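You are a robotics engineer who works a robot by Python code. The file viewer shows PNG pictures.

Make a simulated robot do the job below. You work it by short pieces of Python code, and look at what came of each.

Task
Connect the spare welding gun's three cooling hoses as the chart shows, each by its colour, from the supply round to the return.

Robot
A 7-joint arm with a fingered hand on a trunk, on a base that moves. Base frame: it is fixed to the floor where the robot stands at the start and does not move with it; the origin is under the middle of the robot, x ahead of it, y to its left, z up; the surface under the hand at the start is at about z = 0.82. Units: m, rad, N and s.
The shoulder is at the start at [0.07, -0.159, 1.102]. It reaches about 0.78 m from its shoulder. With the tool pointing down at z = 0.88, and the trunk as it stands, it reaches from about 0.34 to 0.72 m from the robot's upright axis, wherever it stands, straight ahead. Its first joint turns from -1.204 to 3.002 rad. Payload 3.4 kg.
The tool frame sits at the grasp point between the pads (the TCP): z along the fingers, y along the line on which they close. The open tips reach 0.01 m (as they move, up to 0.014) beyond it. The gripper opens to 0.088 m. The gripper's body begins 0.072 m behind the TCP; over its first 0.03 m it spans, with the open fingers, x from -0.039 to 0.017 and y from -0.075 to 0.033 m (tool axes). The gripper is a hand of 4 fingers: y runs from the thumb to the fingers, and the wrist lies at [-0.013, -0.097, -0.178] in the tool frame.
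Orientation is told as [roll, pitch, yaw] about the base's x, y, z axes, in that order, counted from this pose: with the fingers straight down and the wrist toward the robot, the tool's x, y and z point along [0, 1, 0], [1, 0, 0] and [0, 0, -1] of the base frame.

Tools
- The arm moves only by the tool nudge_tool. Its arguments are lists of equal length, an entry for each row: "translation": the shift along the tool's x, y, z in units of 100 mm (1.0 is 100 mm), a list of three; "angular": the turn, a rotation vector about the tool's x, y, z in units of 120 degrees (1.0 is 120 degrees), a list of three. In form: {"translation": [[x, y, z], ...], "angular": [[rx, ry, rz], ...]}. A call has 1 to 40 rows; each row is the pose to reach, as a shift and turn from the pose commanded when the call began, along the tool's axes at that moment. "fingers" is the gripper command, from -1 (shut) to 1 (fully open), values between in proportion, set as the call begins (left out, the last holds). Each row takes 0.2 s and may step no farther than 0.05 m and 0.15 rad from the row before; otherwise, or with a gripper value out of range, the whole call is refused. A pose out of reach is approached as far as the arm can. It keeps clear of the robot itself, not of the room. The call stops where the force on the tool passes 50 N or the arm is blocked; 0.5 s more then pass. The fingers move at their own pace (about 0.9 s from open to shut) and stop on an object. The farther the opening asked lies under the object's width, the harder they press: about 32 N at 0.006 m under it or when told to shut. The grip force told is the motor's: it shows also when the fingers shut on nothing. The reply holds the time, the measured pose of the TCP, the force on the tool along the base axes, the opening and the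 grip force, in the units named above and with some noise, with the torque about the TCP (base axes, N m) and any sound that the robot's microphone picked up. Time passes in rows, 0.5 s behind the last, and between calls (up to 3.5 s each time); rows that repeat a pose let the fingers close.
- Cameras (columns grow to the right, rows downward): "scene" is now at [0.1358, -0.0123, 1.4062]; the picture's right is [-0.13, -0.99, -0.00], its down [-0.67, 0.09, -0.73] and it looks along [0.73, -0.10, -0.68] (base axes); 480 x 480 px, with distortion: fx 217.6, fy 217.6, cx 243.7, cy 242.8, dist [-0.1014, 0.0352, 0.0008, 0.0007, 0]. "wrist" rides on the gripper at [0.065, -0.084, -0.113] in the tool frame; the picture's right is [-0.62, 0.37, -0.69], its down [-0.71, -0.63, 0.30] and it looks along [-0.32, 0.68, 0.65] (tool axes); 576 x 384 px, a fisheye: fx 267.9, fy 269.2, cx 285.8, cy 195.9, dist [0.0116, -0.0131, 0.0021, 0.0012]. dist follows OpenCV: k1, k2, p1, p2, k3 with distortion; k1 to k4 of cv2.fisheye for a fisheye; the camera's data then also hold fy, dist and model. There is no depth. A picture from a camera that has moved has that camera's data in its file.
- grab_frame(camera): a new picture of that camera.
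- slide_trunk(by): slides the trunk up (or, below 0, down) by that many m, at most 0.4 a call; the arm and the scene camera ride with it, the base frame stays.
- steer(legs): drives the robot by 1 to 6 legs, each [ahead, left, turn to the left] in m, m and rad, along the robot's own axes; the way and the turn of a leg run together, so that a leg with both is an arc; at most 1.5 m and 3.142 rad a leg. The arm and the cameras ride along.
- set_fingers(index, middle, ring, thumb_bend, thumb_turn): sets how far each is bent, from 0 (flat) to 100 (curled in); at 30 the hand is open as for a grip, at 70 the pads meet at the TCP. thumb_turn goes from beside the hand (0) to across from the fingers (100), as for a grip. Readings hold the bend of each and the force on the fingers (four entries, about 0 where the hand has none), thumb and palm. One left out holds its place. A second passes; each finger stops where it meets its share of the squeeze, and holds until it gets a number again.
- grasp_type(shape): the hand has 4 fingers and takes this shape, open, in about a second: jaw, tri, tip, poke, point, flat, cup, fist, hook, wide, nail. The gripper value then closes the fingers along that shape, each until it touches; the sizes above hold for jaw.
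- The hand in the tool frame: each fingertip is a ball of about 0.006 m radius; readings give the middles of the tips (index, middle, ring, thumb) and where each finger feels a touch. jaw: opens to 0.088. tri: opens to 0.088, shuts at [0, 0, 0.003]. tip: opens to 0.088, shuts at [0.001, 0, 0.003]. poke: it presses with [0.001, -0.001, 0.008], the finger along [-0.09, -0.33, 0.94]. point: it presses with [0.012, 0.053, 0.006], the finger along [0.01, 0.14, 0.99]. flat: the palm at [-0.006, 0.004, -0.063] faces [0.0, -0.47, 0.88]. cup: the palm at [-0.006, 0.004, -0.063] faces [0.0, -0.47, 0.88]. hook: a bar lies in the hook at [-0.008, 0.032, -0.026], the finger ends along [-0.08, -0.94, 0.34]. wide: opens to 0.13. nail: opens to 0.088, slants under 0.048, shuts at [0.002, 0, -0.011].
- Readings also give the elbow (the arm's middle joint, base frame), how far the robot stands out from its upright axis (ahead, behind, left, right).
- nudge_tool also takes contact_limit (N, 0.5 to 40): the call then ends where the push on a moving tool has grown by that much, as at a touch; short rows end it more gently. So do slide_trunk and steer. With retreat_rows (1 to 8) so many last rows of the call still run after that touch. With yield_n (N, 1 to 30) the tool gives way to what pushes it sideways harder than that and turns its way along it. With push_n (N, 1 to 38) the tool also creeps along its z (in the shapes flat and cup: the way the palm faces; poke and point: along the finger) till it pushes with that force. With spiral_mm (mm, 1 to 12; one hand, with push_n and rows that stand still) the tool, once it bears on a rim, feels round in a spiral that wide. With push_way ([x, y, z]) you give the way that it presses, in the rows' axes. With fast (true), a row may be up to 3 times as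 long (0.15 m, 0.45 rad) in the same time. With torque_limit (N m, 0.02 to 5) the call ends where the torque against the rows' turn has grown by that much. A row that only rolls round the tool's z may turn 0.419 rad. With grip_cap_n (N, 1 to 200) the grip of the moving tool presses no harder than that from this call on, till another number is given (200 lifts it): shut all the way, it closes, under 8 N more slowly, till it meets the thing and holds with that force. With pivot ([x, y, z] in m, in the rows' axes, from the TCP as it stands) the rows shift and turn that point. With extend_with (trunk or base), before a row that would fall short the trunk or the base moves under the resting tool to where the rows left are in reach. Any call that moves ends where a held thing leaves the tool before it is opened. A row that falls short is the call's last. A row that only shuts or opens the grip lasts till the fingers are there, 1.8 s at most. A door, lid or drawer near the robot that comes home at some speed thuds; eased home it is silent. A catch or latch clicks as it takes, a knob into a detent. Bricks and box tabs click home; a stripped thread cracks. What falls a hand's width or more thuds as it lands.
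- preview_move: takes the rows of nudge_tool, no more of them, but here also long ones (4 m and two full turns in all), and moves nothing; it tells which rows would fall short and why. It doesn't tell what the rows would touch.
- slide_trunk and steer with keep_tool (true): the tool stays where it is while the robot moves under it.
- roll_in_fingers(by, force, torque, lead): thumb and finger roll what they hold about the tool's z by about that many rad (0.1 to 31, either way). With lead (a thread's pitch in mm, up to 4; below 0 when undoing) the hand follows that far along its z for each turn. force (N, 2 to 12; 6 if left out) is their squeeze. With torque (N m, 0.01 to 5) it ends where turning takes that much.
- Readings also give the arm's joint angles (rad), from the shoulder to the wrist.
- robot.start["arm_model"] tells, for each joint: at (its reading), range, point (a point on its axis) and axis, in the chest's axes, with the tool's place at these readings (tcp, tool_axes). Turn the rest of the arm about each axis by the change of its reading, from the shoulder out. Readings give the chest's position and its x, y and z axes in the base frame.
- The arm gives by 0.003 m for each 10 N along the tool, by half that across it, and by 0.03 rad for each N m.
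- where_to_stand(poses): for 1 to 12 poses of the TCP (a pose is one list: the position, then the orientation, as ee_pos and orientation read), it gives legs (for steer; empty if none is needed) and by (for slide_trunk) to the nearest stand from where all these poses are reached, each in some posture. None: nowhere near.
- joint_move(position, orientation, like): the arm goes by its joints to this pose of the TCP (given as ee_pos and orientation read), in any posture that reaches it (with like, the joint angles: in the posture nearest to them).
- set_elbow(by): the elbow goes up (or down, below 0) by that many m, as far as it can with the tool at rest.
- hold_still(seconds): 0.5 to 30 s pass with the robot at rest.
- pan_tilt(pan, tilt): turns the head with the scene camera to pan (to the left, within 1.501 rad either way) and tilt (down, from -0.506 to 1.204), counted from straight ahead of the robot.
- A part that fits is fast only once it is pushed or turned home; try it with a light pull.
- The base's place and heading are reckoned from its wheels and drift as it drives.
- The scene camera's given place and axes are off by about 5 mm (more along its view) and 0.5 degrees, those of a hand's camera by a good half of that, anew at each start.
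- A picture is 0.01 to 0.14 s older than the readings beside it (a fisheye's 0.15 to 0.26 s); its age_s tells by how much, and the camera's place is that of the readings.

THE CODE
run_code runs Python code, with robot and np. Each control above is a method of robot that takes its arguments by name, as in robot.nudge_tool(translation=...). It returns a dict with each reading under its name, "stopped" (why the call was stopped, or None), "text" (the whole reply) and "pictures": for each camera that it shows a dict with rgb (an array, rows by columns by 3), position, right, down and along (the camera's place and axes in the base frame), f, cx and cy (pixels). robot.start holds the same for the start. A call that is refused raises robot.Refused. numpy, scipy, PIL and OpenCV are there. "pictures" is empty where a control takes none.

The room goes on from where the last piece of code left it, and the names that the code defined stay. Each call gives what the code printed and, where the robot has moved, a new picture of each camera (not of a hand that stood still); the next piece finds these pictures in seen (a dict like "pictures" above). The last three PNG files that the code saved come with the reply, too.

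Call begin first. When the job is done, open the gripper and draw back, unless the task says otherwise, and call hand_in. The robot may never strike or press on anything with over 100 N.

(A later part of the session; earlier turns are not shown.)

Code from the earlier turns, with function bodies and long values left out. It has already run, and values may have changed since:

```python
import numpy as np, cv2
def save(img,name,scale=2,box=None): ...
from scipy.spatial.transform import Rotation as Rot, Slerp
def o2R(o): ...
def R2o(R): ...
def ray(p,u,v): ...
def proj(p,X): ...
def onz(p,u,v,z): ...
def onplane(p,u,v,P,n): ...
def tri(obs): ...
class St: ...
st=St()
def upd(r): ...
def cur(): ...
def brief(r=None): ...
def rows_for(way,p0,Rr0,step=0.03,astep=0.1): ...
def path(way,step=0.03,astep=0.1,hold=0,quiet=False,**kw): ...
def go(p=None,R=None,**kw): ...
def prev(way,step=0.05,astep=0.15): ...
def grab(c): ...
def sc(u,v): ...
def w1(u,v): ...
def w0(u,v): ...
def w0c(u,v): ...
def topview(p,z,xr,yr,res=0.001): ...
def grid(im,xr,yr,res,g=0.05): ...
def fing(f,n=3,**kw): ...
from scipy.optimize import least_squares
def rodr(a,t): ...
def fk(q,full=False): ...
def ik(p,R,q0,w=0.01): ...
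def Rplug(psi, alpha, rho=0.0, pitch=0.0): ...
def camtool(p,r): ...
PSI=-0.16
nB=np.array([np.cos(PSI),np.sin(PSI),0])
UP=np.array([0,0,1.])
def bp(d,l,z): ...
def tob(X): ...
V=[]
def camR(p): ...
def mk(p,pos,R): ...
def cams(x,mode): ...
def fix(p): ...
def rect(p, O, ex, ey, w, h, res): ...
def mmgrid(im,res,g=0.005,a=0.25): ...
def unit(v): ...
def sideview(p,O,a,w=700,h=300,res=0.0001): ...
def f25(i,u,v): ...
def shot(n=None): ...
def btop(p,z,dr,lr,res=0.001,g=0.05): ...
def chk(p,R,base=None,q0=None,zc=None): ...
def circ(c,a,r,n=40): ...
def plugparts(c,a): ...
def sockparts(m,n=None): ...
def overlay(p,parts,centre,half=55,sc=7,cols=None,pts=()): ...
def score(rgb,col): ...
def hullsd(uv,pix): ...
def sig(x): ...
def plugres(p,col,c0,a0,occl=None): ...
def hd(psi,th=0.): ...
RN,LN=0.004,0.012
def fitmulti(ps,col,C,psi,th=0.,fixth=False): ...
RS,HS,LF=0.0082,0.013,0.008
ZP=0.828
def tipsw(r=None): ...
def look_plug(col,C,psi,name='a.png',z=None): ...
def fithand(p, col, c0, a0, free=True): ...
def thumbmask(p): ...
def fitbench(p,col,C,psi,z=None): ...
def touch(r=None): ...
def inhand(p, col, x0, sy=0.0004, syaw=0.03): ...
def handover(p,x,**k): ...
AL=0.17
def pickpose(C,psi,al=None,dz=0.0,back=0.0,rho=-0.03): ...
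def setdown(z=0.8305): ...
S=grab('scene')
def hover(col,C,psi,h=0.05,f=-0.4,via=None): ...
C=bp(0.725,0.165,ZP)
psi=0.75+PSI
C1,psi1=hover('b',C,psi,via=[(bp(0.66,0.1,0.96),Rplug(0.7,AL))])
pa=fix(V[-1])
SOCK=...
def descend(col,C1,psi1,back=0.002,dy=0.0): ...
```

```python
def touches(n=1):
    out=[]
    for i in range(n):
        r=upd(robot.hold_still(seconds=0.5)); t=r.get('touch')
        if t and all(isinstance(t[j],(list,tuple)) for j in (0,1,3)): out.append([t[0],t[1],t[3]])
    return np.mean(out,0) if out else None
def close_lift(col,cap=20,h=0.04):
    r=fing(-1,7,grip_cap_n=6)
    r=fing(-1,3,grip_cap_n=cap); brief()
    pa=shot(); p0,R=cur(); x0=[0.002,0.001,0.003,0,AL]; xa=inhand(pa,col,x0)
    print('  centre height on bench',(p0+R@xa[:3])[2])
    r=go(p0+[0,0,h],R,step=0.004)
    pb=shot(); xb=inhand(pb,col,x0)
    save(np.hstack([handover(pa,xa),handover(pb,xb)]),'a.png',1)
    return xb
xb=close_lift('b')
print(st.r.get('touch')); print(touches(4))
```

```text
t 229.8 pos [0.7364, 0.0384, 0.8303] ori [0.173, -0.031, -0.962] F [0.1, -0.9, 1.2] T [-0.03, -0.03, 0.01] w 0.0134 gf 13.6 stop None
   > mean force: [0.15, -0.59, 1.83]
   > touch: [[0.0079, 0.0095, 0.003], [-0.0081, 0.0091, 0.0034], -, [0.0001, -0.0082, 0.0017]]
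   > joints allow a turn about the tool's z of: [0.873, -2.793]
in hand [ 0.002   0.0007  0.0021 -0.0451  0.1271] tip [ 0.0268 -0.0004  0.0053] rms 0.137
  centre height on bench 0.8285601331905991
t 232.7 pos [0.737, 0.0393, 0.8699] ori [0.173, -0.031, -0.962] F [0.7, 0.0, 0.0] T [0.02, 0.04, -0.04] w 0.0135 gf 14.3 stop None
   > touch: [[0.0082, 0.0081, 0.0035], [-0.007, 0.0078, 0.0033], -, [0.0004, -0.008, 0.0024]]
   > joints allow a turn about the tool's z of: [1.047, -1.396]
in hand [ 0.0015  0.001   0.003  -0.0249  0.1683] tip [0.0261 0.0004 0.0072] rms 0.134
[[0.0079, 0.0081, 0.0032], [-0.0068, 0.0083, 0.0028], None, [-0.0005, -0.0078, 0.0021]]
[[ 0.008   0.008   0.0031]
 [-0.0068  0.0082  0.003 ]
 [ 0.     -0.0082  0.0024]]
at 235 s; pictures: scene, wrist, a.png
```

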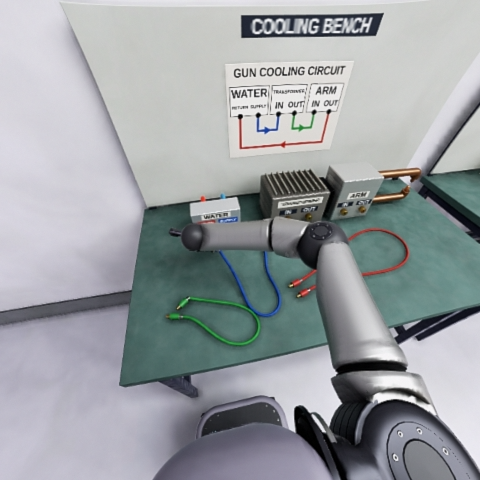

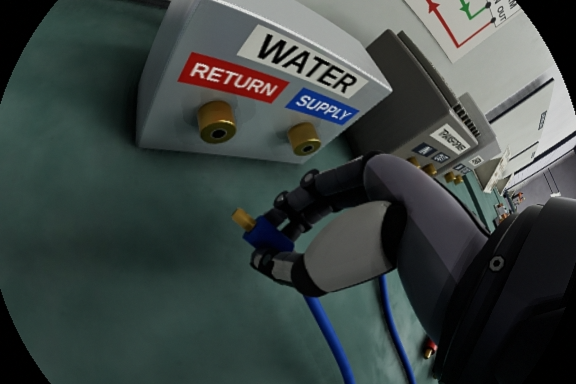

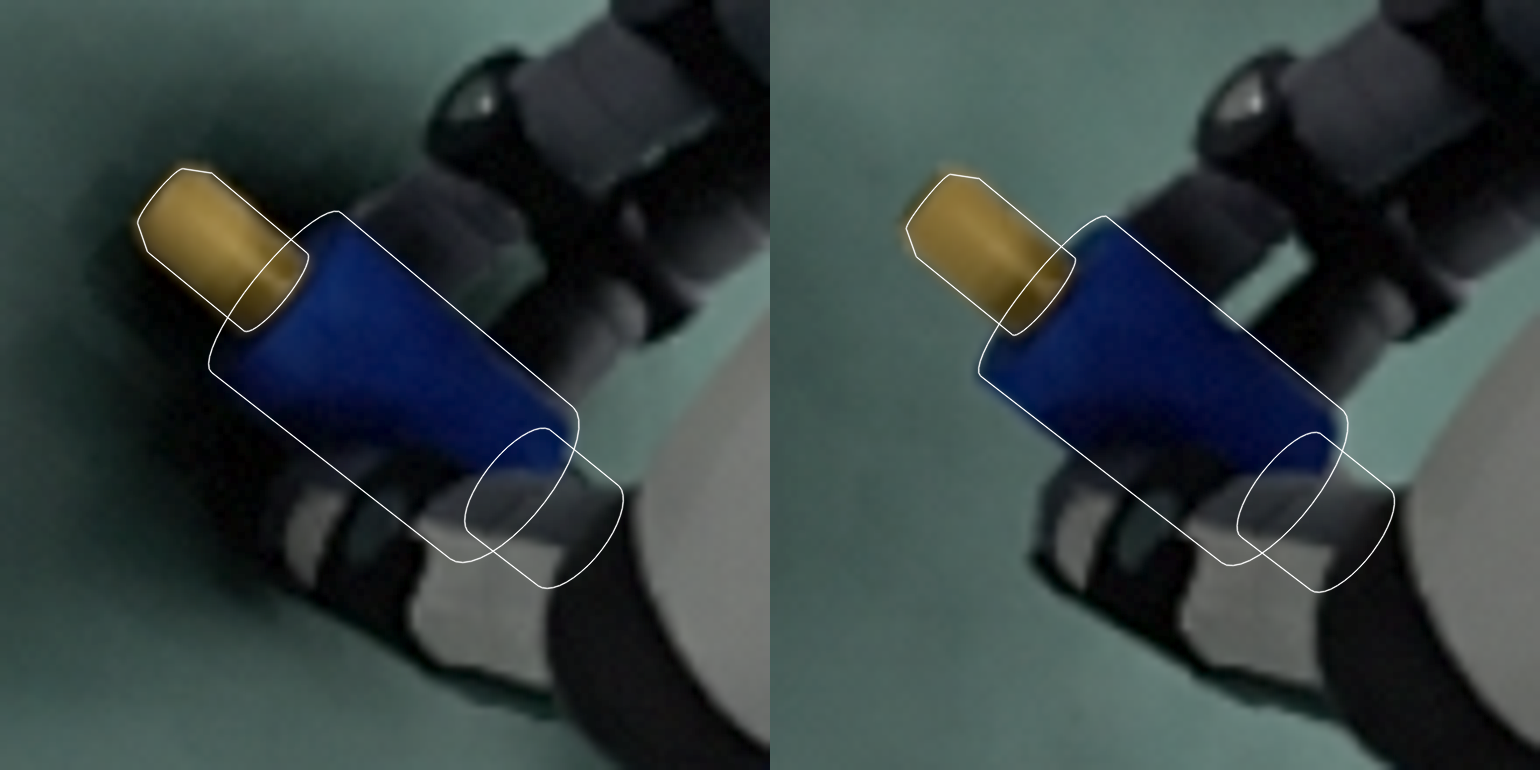

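```python
def inspose(x,M,gap,rho):
    a=hd(x[3],x[4]); tip=x[:3]+(HS+LN)*a
    R=Rplug(PSI,x[4],rho)
    b=R@a; v=np.cross(b,nB); R=Rot.from_rotvec(v).as_matrix()@R
    return M-gap*nB-R@tip,R
def sockres(p,M0,xh=None):
    f=p['rgb'].astype(float); Rr,G,B=f[...,0],f[...,1],f[...,2]; S=Rr+G+B+30
    m=np.clip(((Rr-B)/S-0.02)/0.16,0,1)*np.clip(((G-B)/S)/0.06,0,1)
    parts=sockparts(M0); uv=proj(p,parts[0]); lo=np.maximum(uv.min(0)-9,0).astype(int); hi=np.minimum(uv.max(0)+9,[575,383]).astype(int)
    U,Vv=np.meshgrid(np.arange(lo[0],hi[0]),np.arange(lo[1],hi[1])); pix=np.stack([U.ravel(),Vv.ravel()],1)
    sd=hullsd(uv,pix); k=(np.abs(sd)<6)&(hullsd(proj(p,circ(M0,nB,0.007)),pix)>0)&(hullsd(proj(p,circ(M0+0.018*nB,nB,0.0125)),pix)>2)
    if xh is not None:
        Rt=o2R(p['ori'])
        for X in plugparts(p['ee']+Rt@xh[:3],Rt@hd(xh[3],xh[4]))[:2]: k&=hullsd(proj(p,X),pix)>3
    pix=pix[k]; mm=m[pix[:,1],pix[:,0]]
    def g(M,rad=0.0115):
        X=np.vstack([circ(M,nB,rad-0.001),circ(M+0.001*nB,nB,rad),circ(M+.018*nB,nB,rad)])
        return sig(hullsd(proj(p,X),pix)/0.6)-mm
    return g
def fitsock(ps,M0,xh=None,sig0=(0.003,0.003,0.003)):
    M=M0.copy(); rad=0.0115
    for it in range(3):
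        gs=[sockres(p,M,xh) for p in ps]
        o=least_squares(lambda x:np.concatenate([g(x[:3],x[3]) for g in gs]+[tob(x[:3]-M0)/np.array(sig0)*0.5,[(x[3]-0.0115)/0.0002]]),np.r_[M,rad],x_scale=0.001,max_nfev=20); M=o.x[:3]; rad=o.x[3]
    print('socket',tob(M),'shift mm',(tob(M-M0)*1000).round(1),'rad',round(rad,4),'rms',round(o.fun.std(),3))
    return M
def both(p,x,M,half=55,sc=7):
    Rt=o2R(p['ori']); c=p['ee']+Rt@x[:3]; a=Rt@hd(x[3],x[4])
    return overlay(p,plugparts(c,a)[:2]+sockparts(M),(M+c)/2+0.008*nB,half=half,sc=sc)
old=[fix(V[i]) for i in (-1,-2)]
xh=xb.copy(); M=SOCK['sup']
ps=[]
for gap,rho in [(0.035,0.0),(0.025,0.7)]:
    p,R=inspose(xh,M,gap,rho); go(p,R,step=0.012,astep=0.06); ps.append(shot())
xh=inhand(ps[-1],'b',[0.002,0.001,0.003,0,AL])
for q in ps+old[:1]: fitsock([q],M,xh)
M=fitsock(ps+old[:1],M,xh)
save(np.hstack([both(q,xh,M,half=70,sc=5) for q in ps]),'a.png',1)
```

```text
t 238.5 pos [0.7378, -0.0216, 0.8694] ori [0.168, -0.002, -1.755] F [-0.5, -0.5, 0.0] T [-0.02, 0.01, 0.03] w 0.0137 gf 13.8 stop None
   > touch: [[0.0066, 0.0079, 0.0027], [-0.0065, 0.0078, 0.003], -, [0.0003, -0.0086, 0.0019]]
   > joints allow a turn about the tool's z of: [0.349, -2.094]
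t 241.9 pos [0.7487, -0.0238, 0.8708] ori [0.146, 0.702, -1.762] F [-0.5, 0.0, -0.9] T [-0.02, -0.01, -0.01] w 0.0137 gf 14.5 stop None
   > touch: [[0.007, 0.0077, 0.0025], [-0.0069, 0.0083, 0.0022], -, [0.0004, -0.0091, 0.002]]
   > joints allow a turn about the tool's z of: [0.524, -3.142]
in hand [ 0.001   0.0009  0.0034 -0.0377  0.1375] tip [ 0.0257 -0.      0.0068] rms 0.127
socket [0.7943 0.0961 0.8698] shift mm [ 0.3 -0.8  2. ] rad 0.0115 rms 0.106
socket [0.7937 0.0951 0.8698] shift mm [-0.3 -1.8  2. ] rad 0.0115 rms 0.068
socket [0.7948 0.0964 0.868 ] shift mm [ 0.8 -0.5  0.2] rad 0.0115 rms 0.081
socket [0.7942 0.0953 0.8683] shift mm [ 0.2 -1.6  0.5] rad 0.0116 rms 0.131
at 242 s; pictures: scene, wrist, a.png
```

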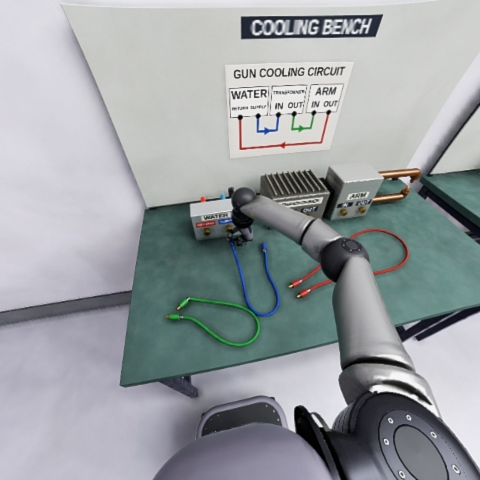

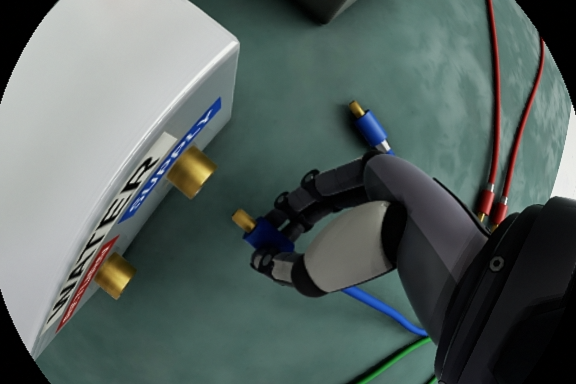

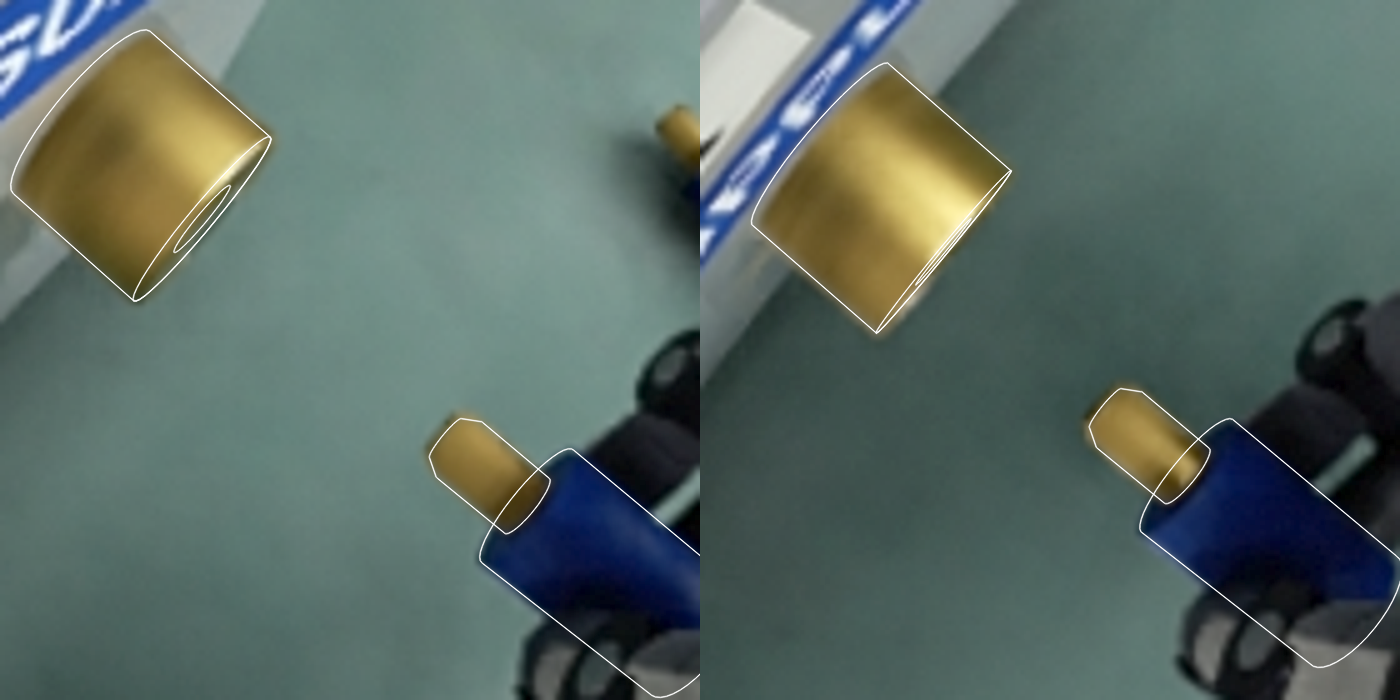

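```python
def tipw(x,r=None):
    r=r or st.r; Rt=o2R(r['orientation']); a=Rt@hd(x[3],x[4]); return np.array(r['ee_pos'])+Rt@x[:3]+(HS+LN)*a,a
def align(col,M,gap,rho,xh,n=3,tol=0.0005):
    for i in range(n):
        p,R=inspose(xh,M,gap,rho); go(p,R,step=0.008,astep=0.05,quiet=True); q=shot()
        xh=inhand(q,col,[0.002,0.001,0.003,-0.01,AL],sy=0.0002,syaw=0.01)
        M1=fitsock([q],M,xh,sig0=(0.002,0.002,0.0003))
        T,a=tipw(xh); e=tob(T-M1); print('   tip - mouth (d,l,z) mm',(e*1000).round(1),'axis',tob(a))
        M=M1
        if np.hypot(e[1],e[2])<tol: break
    save(both(q,xh,M,half=55,sc=8),'a.png',1)
    return M,xh
M,xh=align('b',M,0.005,0.4,xh)
brief()
```

```text
in hand [ 0.0007  0.001   0.0033 -0.014   0.1916] tip [0.0253 0.0007 0.0081] rms 0.143
socket [0.7923 0.0953 0.8684] shift mm [-1.9  0.   0.1] rad 0.0116 rms 0.159
   tip - mouth (d,l,z) mm [-5.  -0.  -0.1] axis [ 0.9984 -0.0028 -0.0561]
t 245.0 pos [0.7667, -0.0274, 0.873] ori [0.125, 0.396, -1.772] F [-0.2, 0.6, -0.8] T [-0.02, 0.04, 0.0] w 0.0137 gf 14.3 stop None
   > mean force: [-0.01, -0.18, -0.15]
   > touch: [[0.0068, 0.008, 0.003], [-0.0071, 0.0083, 0.0021], -, [0.0, -0.0082, 0.0018]]
at 245 s; pictures: scene, wrist, a.png
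```

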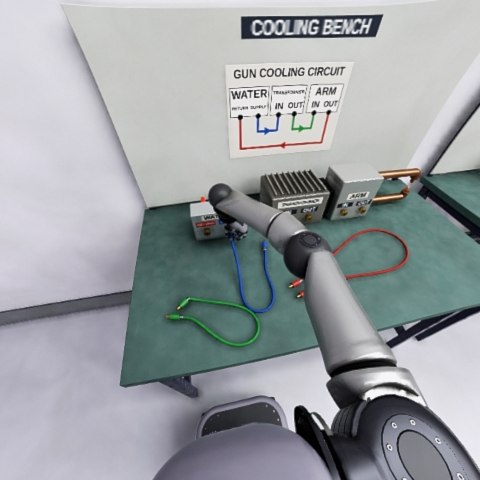

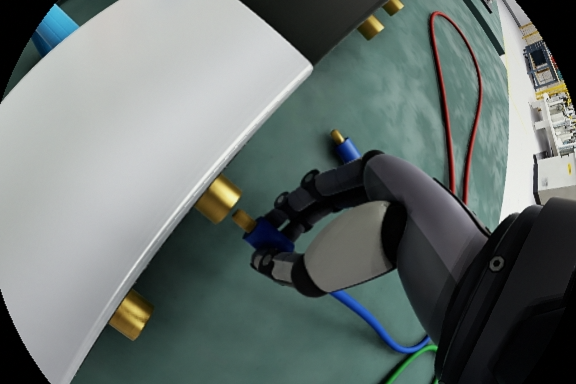

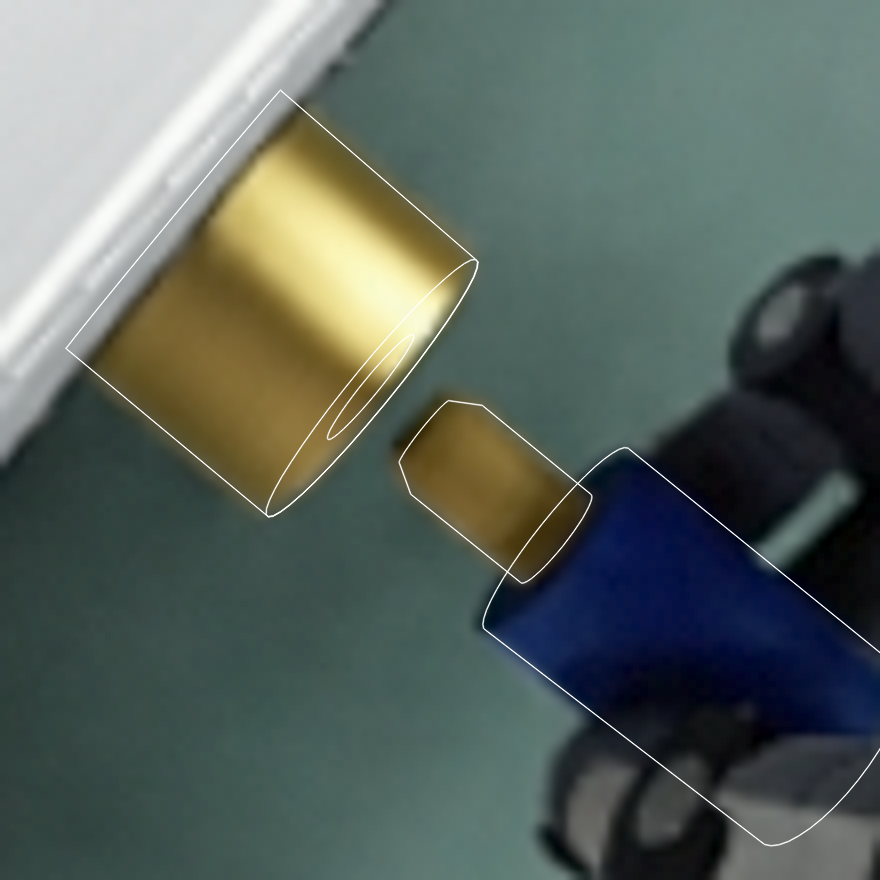

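```python
xh[4]=0.175
M,xh=align('b',M,0.004,0.4,xh)
def state(col,M,xh,name='a.png'):
    q=shot(); T,a=tipw(xh); print('tip - mouth mm',(tob(T-M)*1000).round(1),'meanF',tob(st.r.get('mean force',st.r['force'])).round(1),'gf',st.r['grip_force'],'touch',st.r.get('touch'))
    im=both(q,xh,M,half=55,sc=8); save(im,name,1); return q
p0,R=cur(); r=go(p0+0.018*nB,R,step=0.001,contact_limit=5)
q=state('b',M,xh)
```

```text
in hand [ 0.0007  0.001   0.0032 -0.0141  0.1951] tip [0.0252 0.0006 0.0081] rms 0.174
socket [0.7917 0.0952 0.8685] shift mm [-0.7 -0.1  0.1] rad 0.0117 rms 0.095
   tip - mouth (d,l,z) mm [-3.3 -0.1 -0.5] axis [ 0.9997  0.011  -0.0213]
in hand [ 0.0012  0.001   0.0034 -0.0129  0.1791] tip [0.0258 0.0007 0.0078] rms 0.145
socket [0.7929 0.0951 0.8686] shift mm [ 1.3 -0.1  0.1] rad 0.0117 rms 0.095
   tip - mouth (d,l,z) mm [-4.2  0.4  0.9] axis [ 0.9998 -0.0082  0.0186]
in hand [ 0.0012  0.001   0.0033 -0.0127  0.1843] tip [0.0258 0.0007 0.0078] rms 0.163
socket [0.7932 0.0958 0.8687] shift mm [0.3 0.7 0.1] rad 0.0116 rms 0.093
   tip - mouth (d,l,z) mm [-3.6 -0.1 -1.2] axis [ 1.      0.0003 -0.0046]
t 251.4 pos [0.7753, -0.0279, 0.8718] ori [0.174, 0.4, -1.746] F [-2.5, 0.0, -1.0] T [0.03, 0.01, 0.02] w 0.0132 gf 20.3 stop stopped in row 12: the force on the tool changed by as much as was asked; the commanded pose now lies on the row's line, as far along as the tool got
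   > touch: [[0.0061, 0.0081, 0.0031], [-0.0079, 0.0079, 0.0034], -, [-0.0001, -0.0092, 0.0026]]
   > joints allow a turn about the tool's z of: [0.175, -1.92]
   > stopped in row 12: the force on the tool changed by as much as was asked; the commanded pose now lies on the row's line, as far along as the tool got
tip - mouth mm [ 3.4  0.4 -0.1] meanF [-2.6 -0.7 -0.5] gf 19.6 touch [[0.0056, 0.0081, 0.0031], [-0.0078, 0.0084, 0.0027], None, [-0.0004, -0.009, 0.0021]]
at 252 s; pictures: scene, wrist, a.png
```

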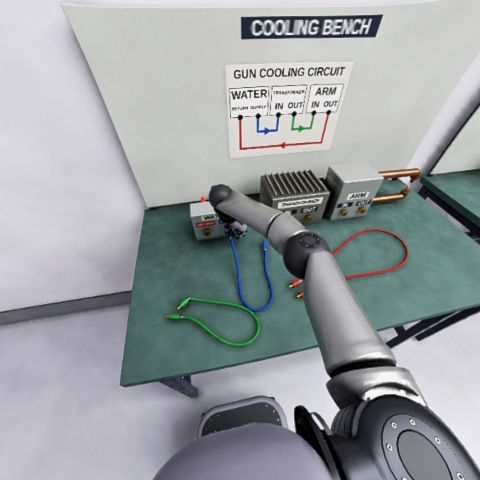

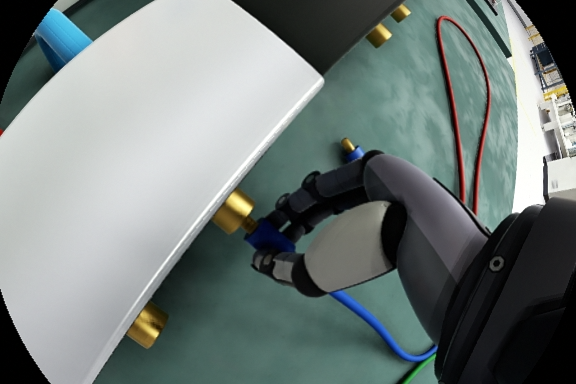

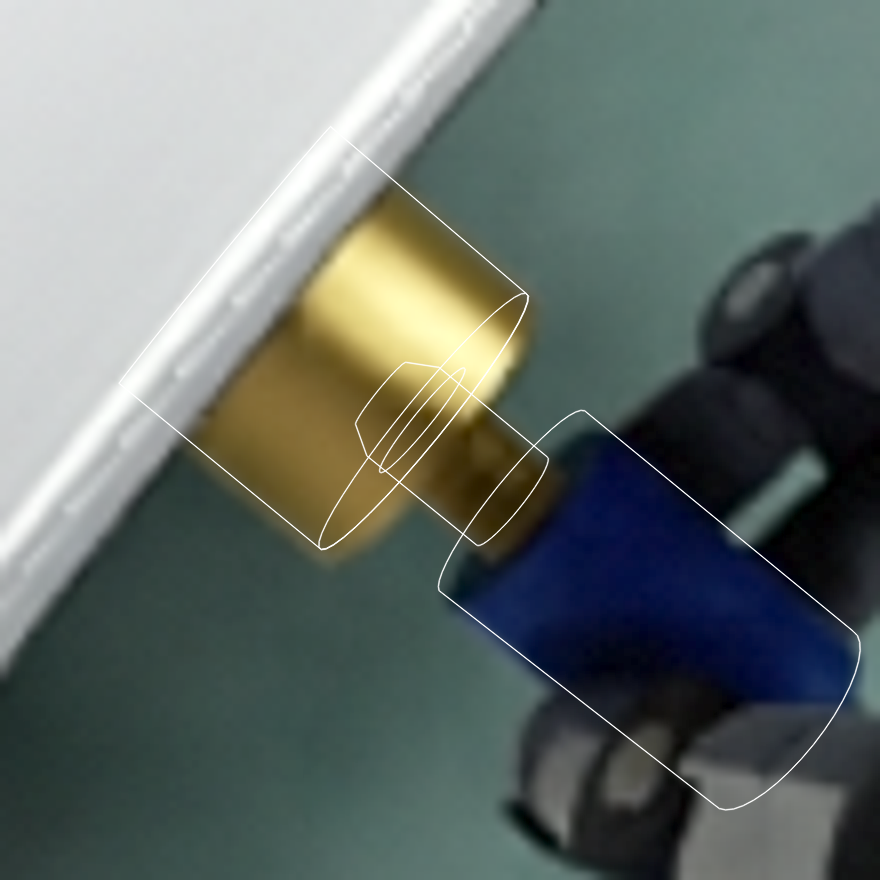

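```python
p0,R=cur(); r=go(p0+0.006*nB,R,step=0.0007,contact_limit=12,grip_cap_n=30)
q=state('b',M,xh)
```

```text
t 254.1 pos [0.779, -0.0303, 0.8711] ori [0.17, 0.403, -1.748] F [-8.3, -0.5, -1.6] T [0.01, 0.05, -0.04] w 0.0099 gf 30.6 stop None
   > touch: [[0.0063, 0.0067, 0.0032], [-0.0066, 0.0078, 0.0033], -, [-0.0007, -0.0093, 0.0018]]
   > joints allow a turn about the tool's z of: [0.0, -1.745]
tip - mouth mm [ 7.5 -1.4 -1.1] meanF [-7.9 -1.5 -1.2] gf 30.1 touch [[0.0073, 0.0067, 0.003], [-0.0075, 0.0081, 0.0026], None, [-0.001, -0.0089, 0.0018]]
at 255 s; pictures: scene, wrist, a.png
```

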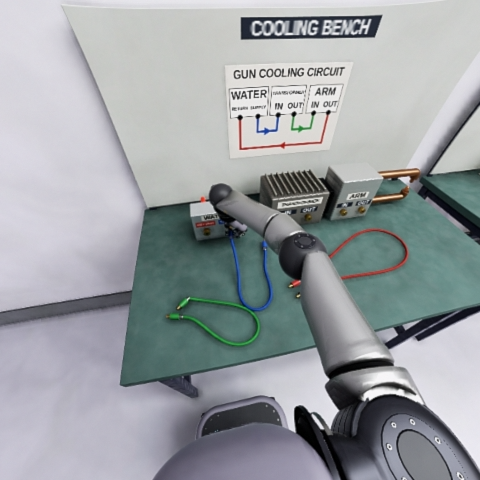

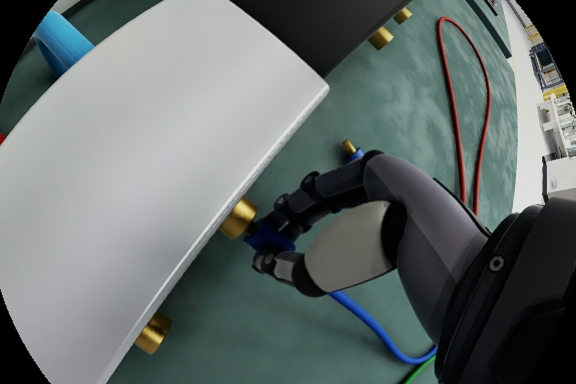

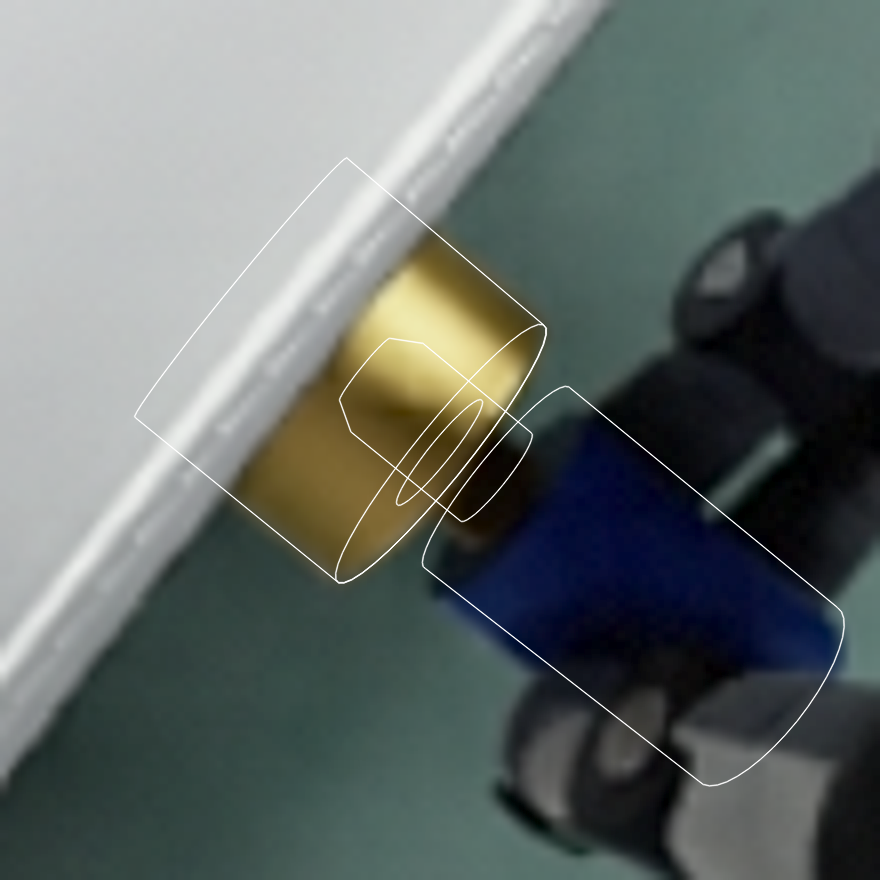

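```python
p0,R=cur(); r=go(p0+0.009*nB,R,step=0.0007,contact_limit=18)
q=state('b',M,xh); print(r['text'])
```

```text
t 257.6 pos [0.7878, -0.0307, 0.8728] ori [0.172, 0.403, -1.746] F [-13.0, 0.7, 1.9] T [0.0, -0.01, 0.07] w 0.0101 gf 30.1 stop None
   > touch: [[0.0061, 0.0078, 0.0025], [-0.0115, 0.0071, 0.003], -, [-0.0025, -0.0085, 0.0019]]
   > joints allow a turn about the tool's z of: [0.0, -1.745]
   > heard: snap
tip - mouth mm [16.  -0.9  0.4] meanF [-12.8  -1.4   1. ] gf 30.7 touch [[0.0075, 0.0081, 0.0027], [-0.009, 0.0075, 0.0021], None, [-0.0028, -0.009, 0.0026]]
clock: 257.6
ee_pos: [0.7878, -0.0307, 0.8728]
orientation: [0.172, 0.403, -1.746]
force: [-13.0, 0.7, 1.9]
ft_torque: [0.0, -0.01, 0.07]
gripper_width: 0.0101
grip_force: 30.1
shape: tri
bend: [67.0, 66.0, 100.0, 64.0, 100.0]
finger forces: [17.3, 12.3, 0.0, 0.1, 28.9, 0.0]
fingertips: [[0.0063, 0.0115, 0.0034], [-0.0108, 0.0096, 0.0024], [-0.0209, -0.0044, -0.0547], [-0.0022, -0.0121, 0.0015]]
touch: [[0.0061, 0.0078, 0.0025], [-0.0115, 0.0071, 0.003], -, [-0.0025, -0.0085, 0.0019]]
joint angles: [1.487, 0.091, 1.496, 0.536, 1.311, 1.452, -0.988]
elbow: [0.4649, -0.056, 1.0988]
joints allow a turn about the tool's z of: [0.0, -1.745]
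trunk travel left (down, up): [-0.749, 0.091]
robot x, y, heading: [0.1454, 0.15, -0.159]
stands out: [0.728, 0.244, 0.252, 0.256]
chest position: [0.1407, 0.1519, 1.1268]
chest axes: [[0.9876, -0.1568, 0.0017], [0.1568, 0.9876, 0.0008], [-0.0018, -0.0006, 1.0]]
head pan, tilt: [-0.201, 0.852]
heard: snap
at 258 s; pictures: scene, wrist, a.png
```

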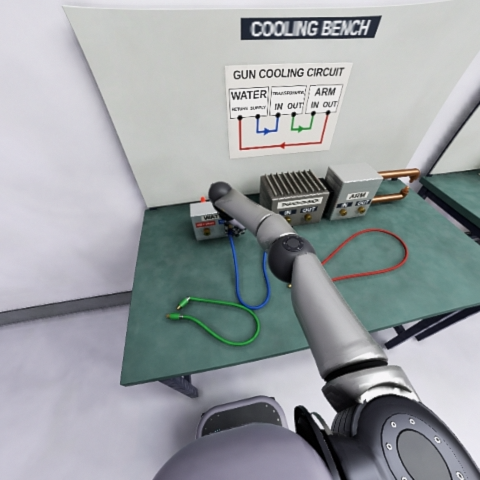

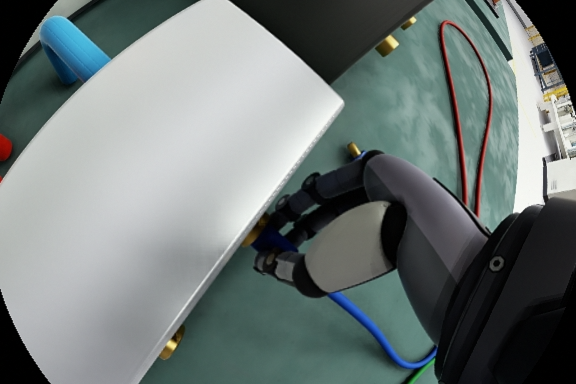

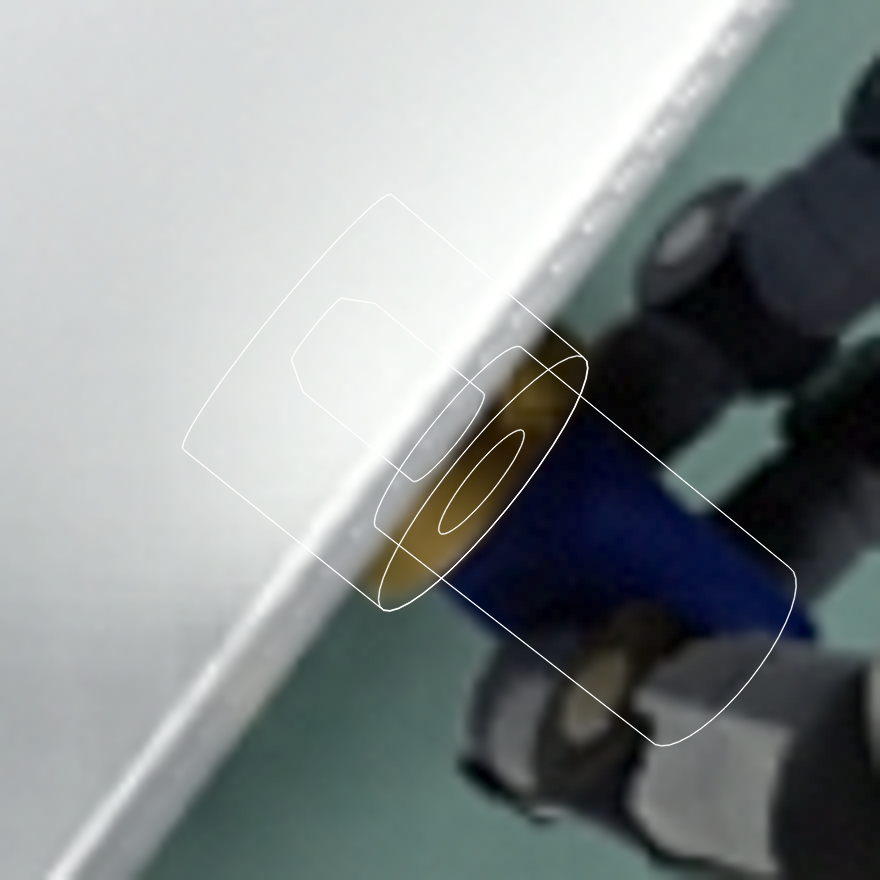

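```python
def pulltest(M,xh,target=5.0):
    for i in range(8):
        p0,R=cur(); r=go(p0-0.002*nB,R,step=0.001,hold=3,quiet=True)
        f=tob(r.get('mean force',r['force'])); T,a=tipw(xh)
        print('  depth %.1f'%(tob(T-M)[0]*1000),'F',f.round(1),'gf',r['grip_force'],r.get('heard'),r['stopped'])
        if f[0]>target-1: break
    return f[0]
pulltest(M,xh)
q=state('b',M,xh)
```

```text
depth 14.7 F [-9.6 -1.2  0.6] gf 30.1 None None
  depth 15.2 F [-3.6  0.1  1.4] gf 29.9 None None
  depth 14.3 F [-0.4 -0.7  1.6] gf 29.9 None None
  depth 12.8 F [0.5 0.7 0.6] gf 30.3 None None
  depth 9.9 F [2.5 0.5 1.8] gf 30.3 None None
  depth 9.6 F [7.1 0.8 1.2] gf 29.6 None None
tip - mouth mm [ 8.7 -1.   0.4] meanF [4.6 0.6 0.2] gf 29.9 touch [[0.0069, 0.007, 0.0017], [-0.0044, 0.0066, 0.0024], None, [0.0031, -0.0088, 0.0027]]
at 266 s; pictures: scene, wrist, a.png
```

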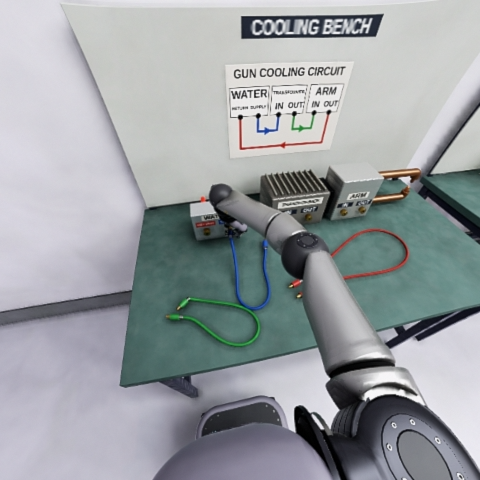

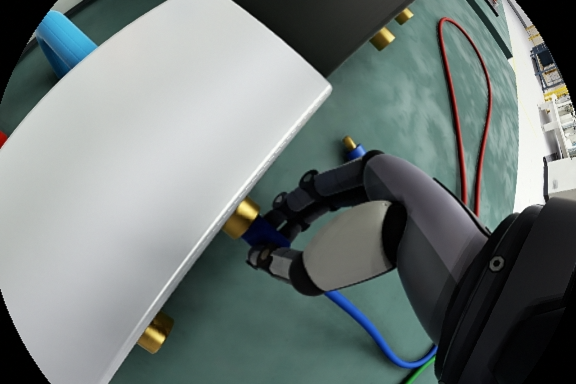

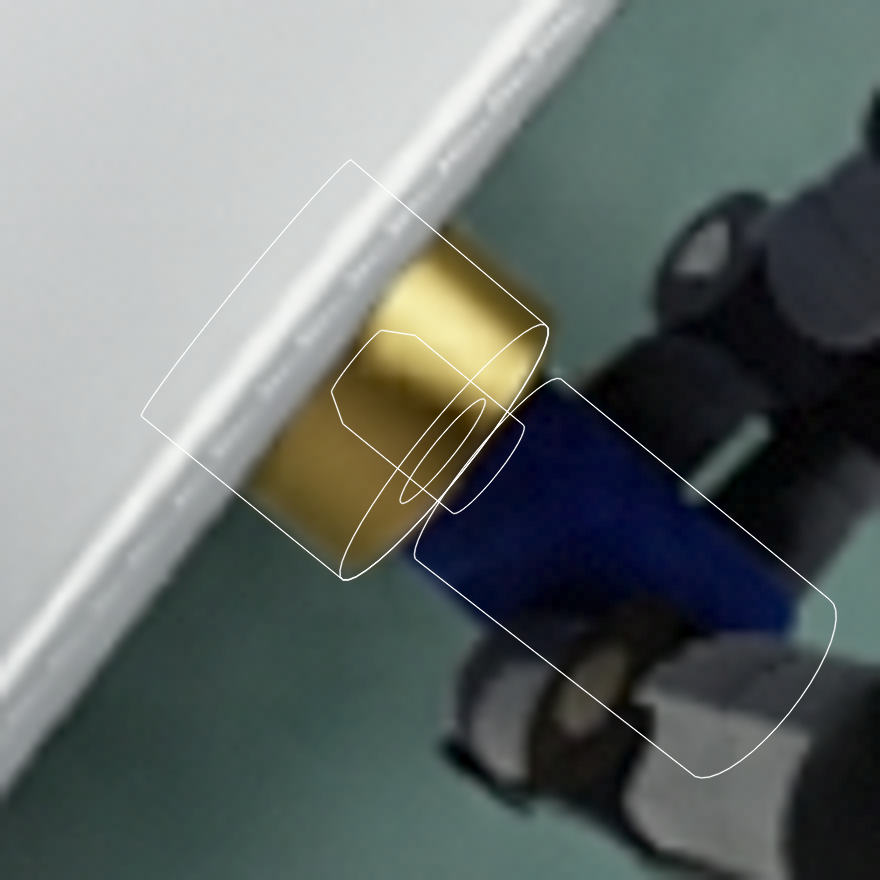

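```python
def release():
    p0,R=cur(); go(p0+0.002*nB,R,step=0.001,quiet=True)
    fing(-0.3,5); brief()
    p0,R=cur(); r=path([(p0-0.025*R[:,2],R),(p0-0.05*R[:,2]-0.04*nB,R)],step=0.008,contact_limit=10)
release()
r=go(bp(0.68,0.0,0.93),Rplug(0.3,AL)); pa=shot()
save(btop(pa,ZP,(0.5,0.85),(-0.2,0.15),0.0004),'a.png',1)
SOCK['sup']=M
```

```text
t 268.8 pos [0.7803, -0.0308, 0.8708] ori [0.175, 0.402, -1.745] F [-0.3, 0.8, 1.0] T [-0.01, -0.01, -0.03] w 0.031 gf 0.0 stop None
   > mean force: [1.0, -0.24, 0.2]
   > joints allow a turn about the tool's z of: [0.175, -1.745]
t 272.7 pos [0.7303, -0.0397, 0.9168] ori [0.175, 0.402, -1.745] F [-0.6, -0.1, -0.6] T [0.02, -0.01, 0.01] w 0.031 gf 0.1 stop None
   > joints allow a turn about the tool's z of: [0.873, -1.92]
t 274.6 pos [0.671, -0.1096, 0.9282] ori [0.167, 0.002, -1.277] F [-0.5, 0.6, -0.6] T [0.01, -0.05, 0.04] w 0.031 gf 0.0 stop None
   > joints allow a turn about the tool's z of: [4.363, -1.571]
at 275 s; pictures: scene, wrist, a.png
```

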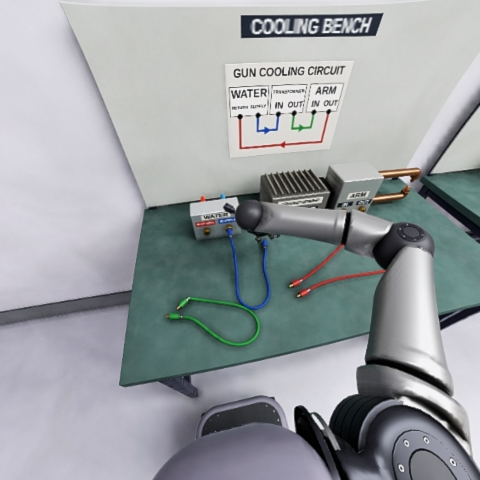

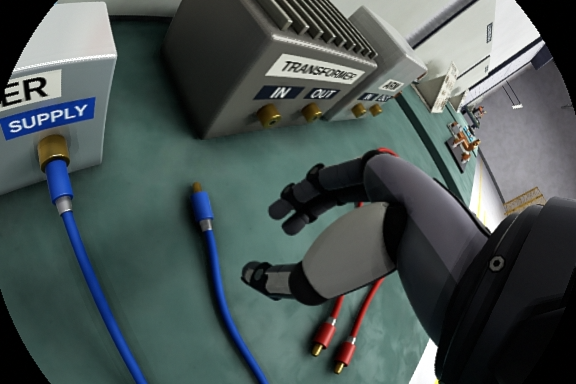

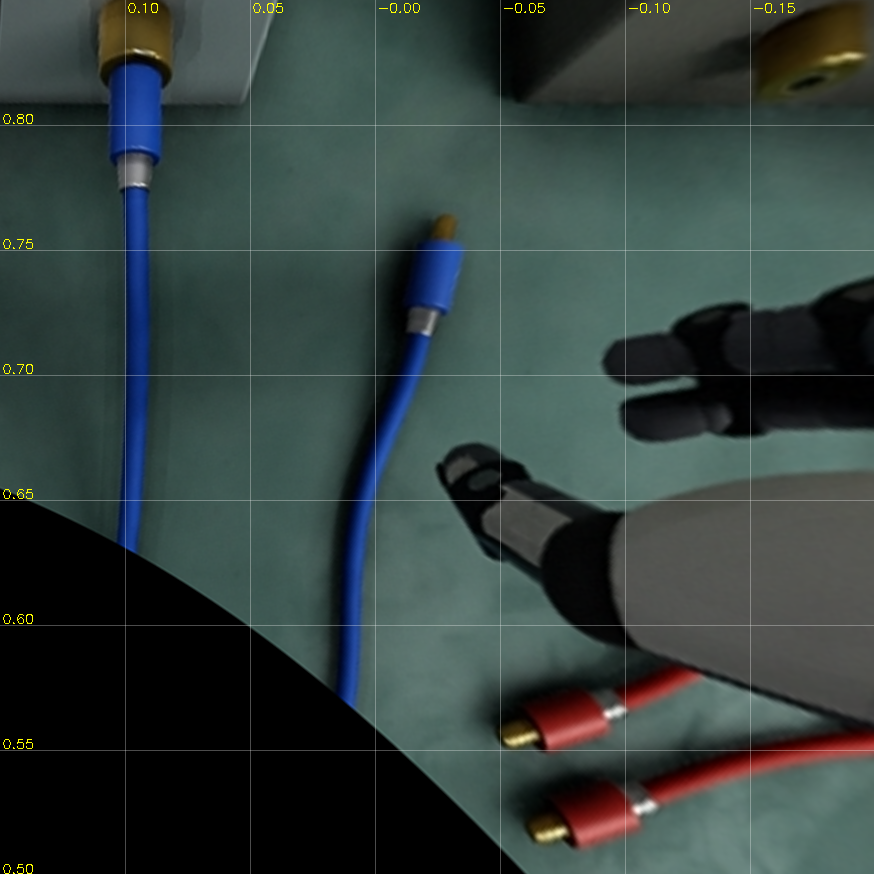

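```python
def basepos(): 
    x,y,h=st.r['robot x, y, heading']; return tob([x,y,0])[:2],h-PSI
def drive_to(d,l):
    (d0,l0),h=basepos(); v=rodr(UP,-h)@np.array([d-d0,l-l0,0])
    legs=[[float(v[0]),float(v[1]),0]]
    if abs(h)>0.015: legs.append([0,0,float(-h)])
    r=upd(robot.steer(legs=legs)); brief(r); print('base',basepos())
go(bp(0.60,0.05,1.0),Rplug(1.0,AL))
drive_to(0.125,-0.20)
r=upd(robot.pan_tilt(pan=-0.2,tilt=0.85))
C=bp(0.561,-0.077,ZP); psi=1.87+PSI
p,R=pickpose(C,psi); prev([(p+[0,0,0.05]-0.02*R[:,1],R),(p,R)])
S=grab('scene'); save(btop(S,0.824,(0.30,0.95),(-1.0,0.3),0.001),'a.png',1)
```

```text
t 277.3 pos [0.5998, -0.0455, 1.0011] ori [0.171, -0.001, -0.563] F [-0.1, 0.2, -0.9] T [-0.01, 0.01, -0.01] w 0.031 gf 0.1 stop None
   > joints allow a turn about the tool's z of: [5.061, -1.047]
t 279.8 pos [0.5439, -0.4206, 1.002] ori [0.17, -0.001, -0.576] F [-0.7, -0.1, -0.3] T [-0.02, -0.02, -0.01] w 0.031 gf 0.0 stop None
base (array([ 0.1235, -0.2045]), -0.0030000000000000027)
every row is in reach
fingertips at the last pose, as now bent (base frame): [[0.562, -0.155, 0.829], [0.564, -0.169, 0.827], [0.539, -0.194, 0.872], [0.52, -0.167, 0.827]]
at 281 s; pictures: scene, wrist, a.png
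```

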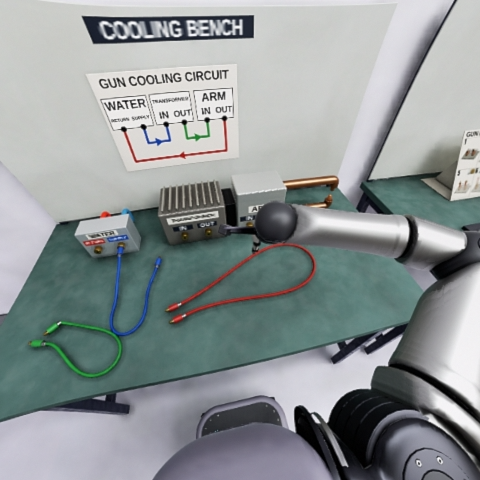

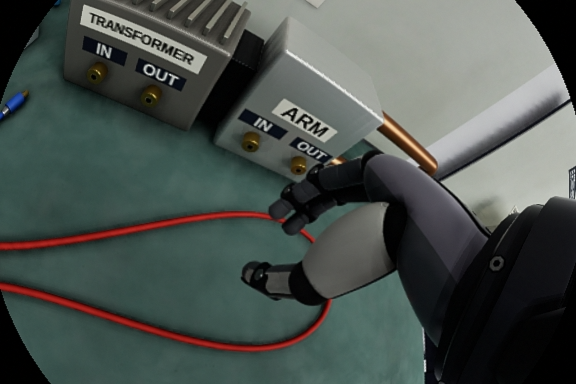

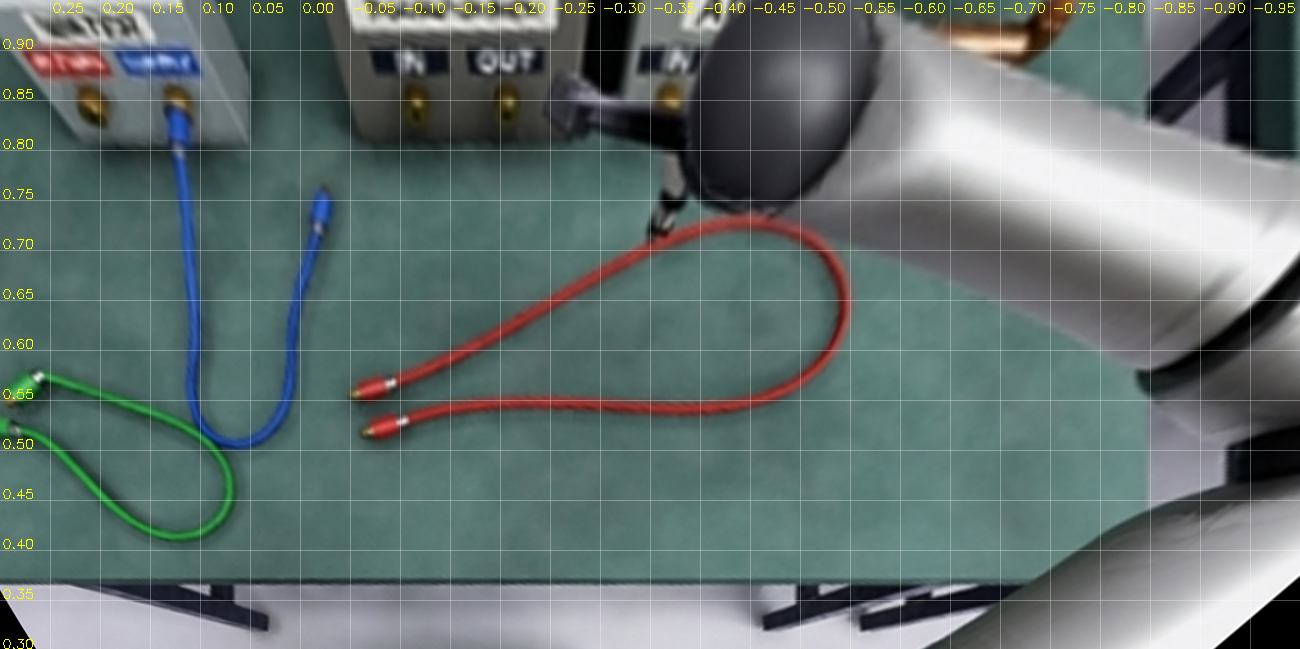

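```python
C1,psi1=hover('r',C,psi,f=-0.48)
assert np.linalg.norm(C1-C)<0.012
C3,psi3=descend('r',C1,psi1)
```

```text
t 283.3 pos [0.5197, -0.1689, 0.8824] ori [0.168, -0.027, 0.14] F [0.7, -0.4, 0.0] T [-0.01, -0.03, -0.01] w 0.0224 gf 0.1 stop None
   > joints allow a turn about the tool's z of: [5.236, -0.873]
fit [ 0.5414 -0.1651  0.828 ] 1.702 moved mm 0.4 rms 0.15
fit [ 0.5415 -0.1638  0.828 ] 1.72 moved mm 1.3 rms 0.15
t 288.6 pos [0.5405, -0.1671, 0.8315] ori [0.171, -0.03, 0.146] F [1.3, -1.4, 2.5] T [-0.04, -0.02, -0.02] w 0.0225 gf 0.1 stop stopped in row 12: the force on the tool changed by as much as was asked; the commanded pose now lies on the row's line, as far along as the tool got
   > touch: [-, [-0.0097, 0.0158, 0.0094], -, -]
   > joints allow a turn about the tool's z of: [5.585, -3.491]
   > stopped in row 12: the force on the tool changed by as much as was asked; the commanded pose now lies on the row's line, as far along as the tool got
fit [ 0.543  -0.1642  0.828 ] 1.725 moved mm 1.6 rms 0.15
plug in tool [0.0016 0.0031 0.0039] dpsi 0.005633098723197838
t 289.1 pos [0.5402, -0.1669, 0.8315] ori [0.171, -0.03, 0.146] F [0.2, 0.5, 1.0] T [-0.04, -0.02, 0.01] w 0.0227 gf 0.0 stop None
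   > mean force: [0.45, -0.56, 1.83]
   > touch: [-, [-0.0108, 0.016, 0.0097], -, -]
[0.8299 0.8284 0.874  0.829 ]
at 289 s; pictures: scene, wrist, a.png
```

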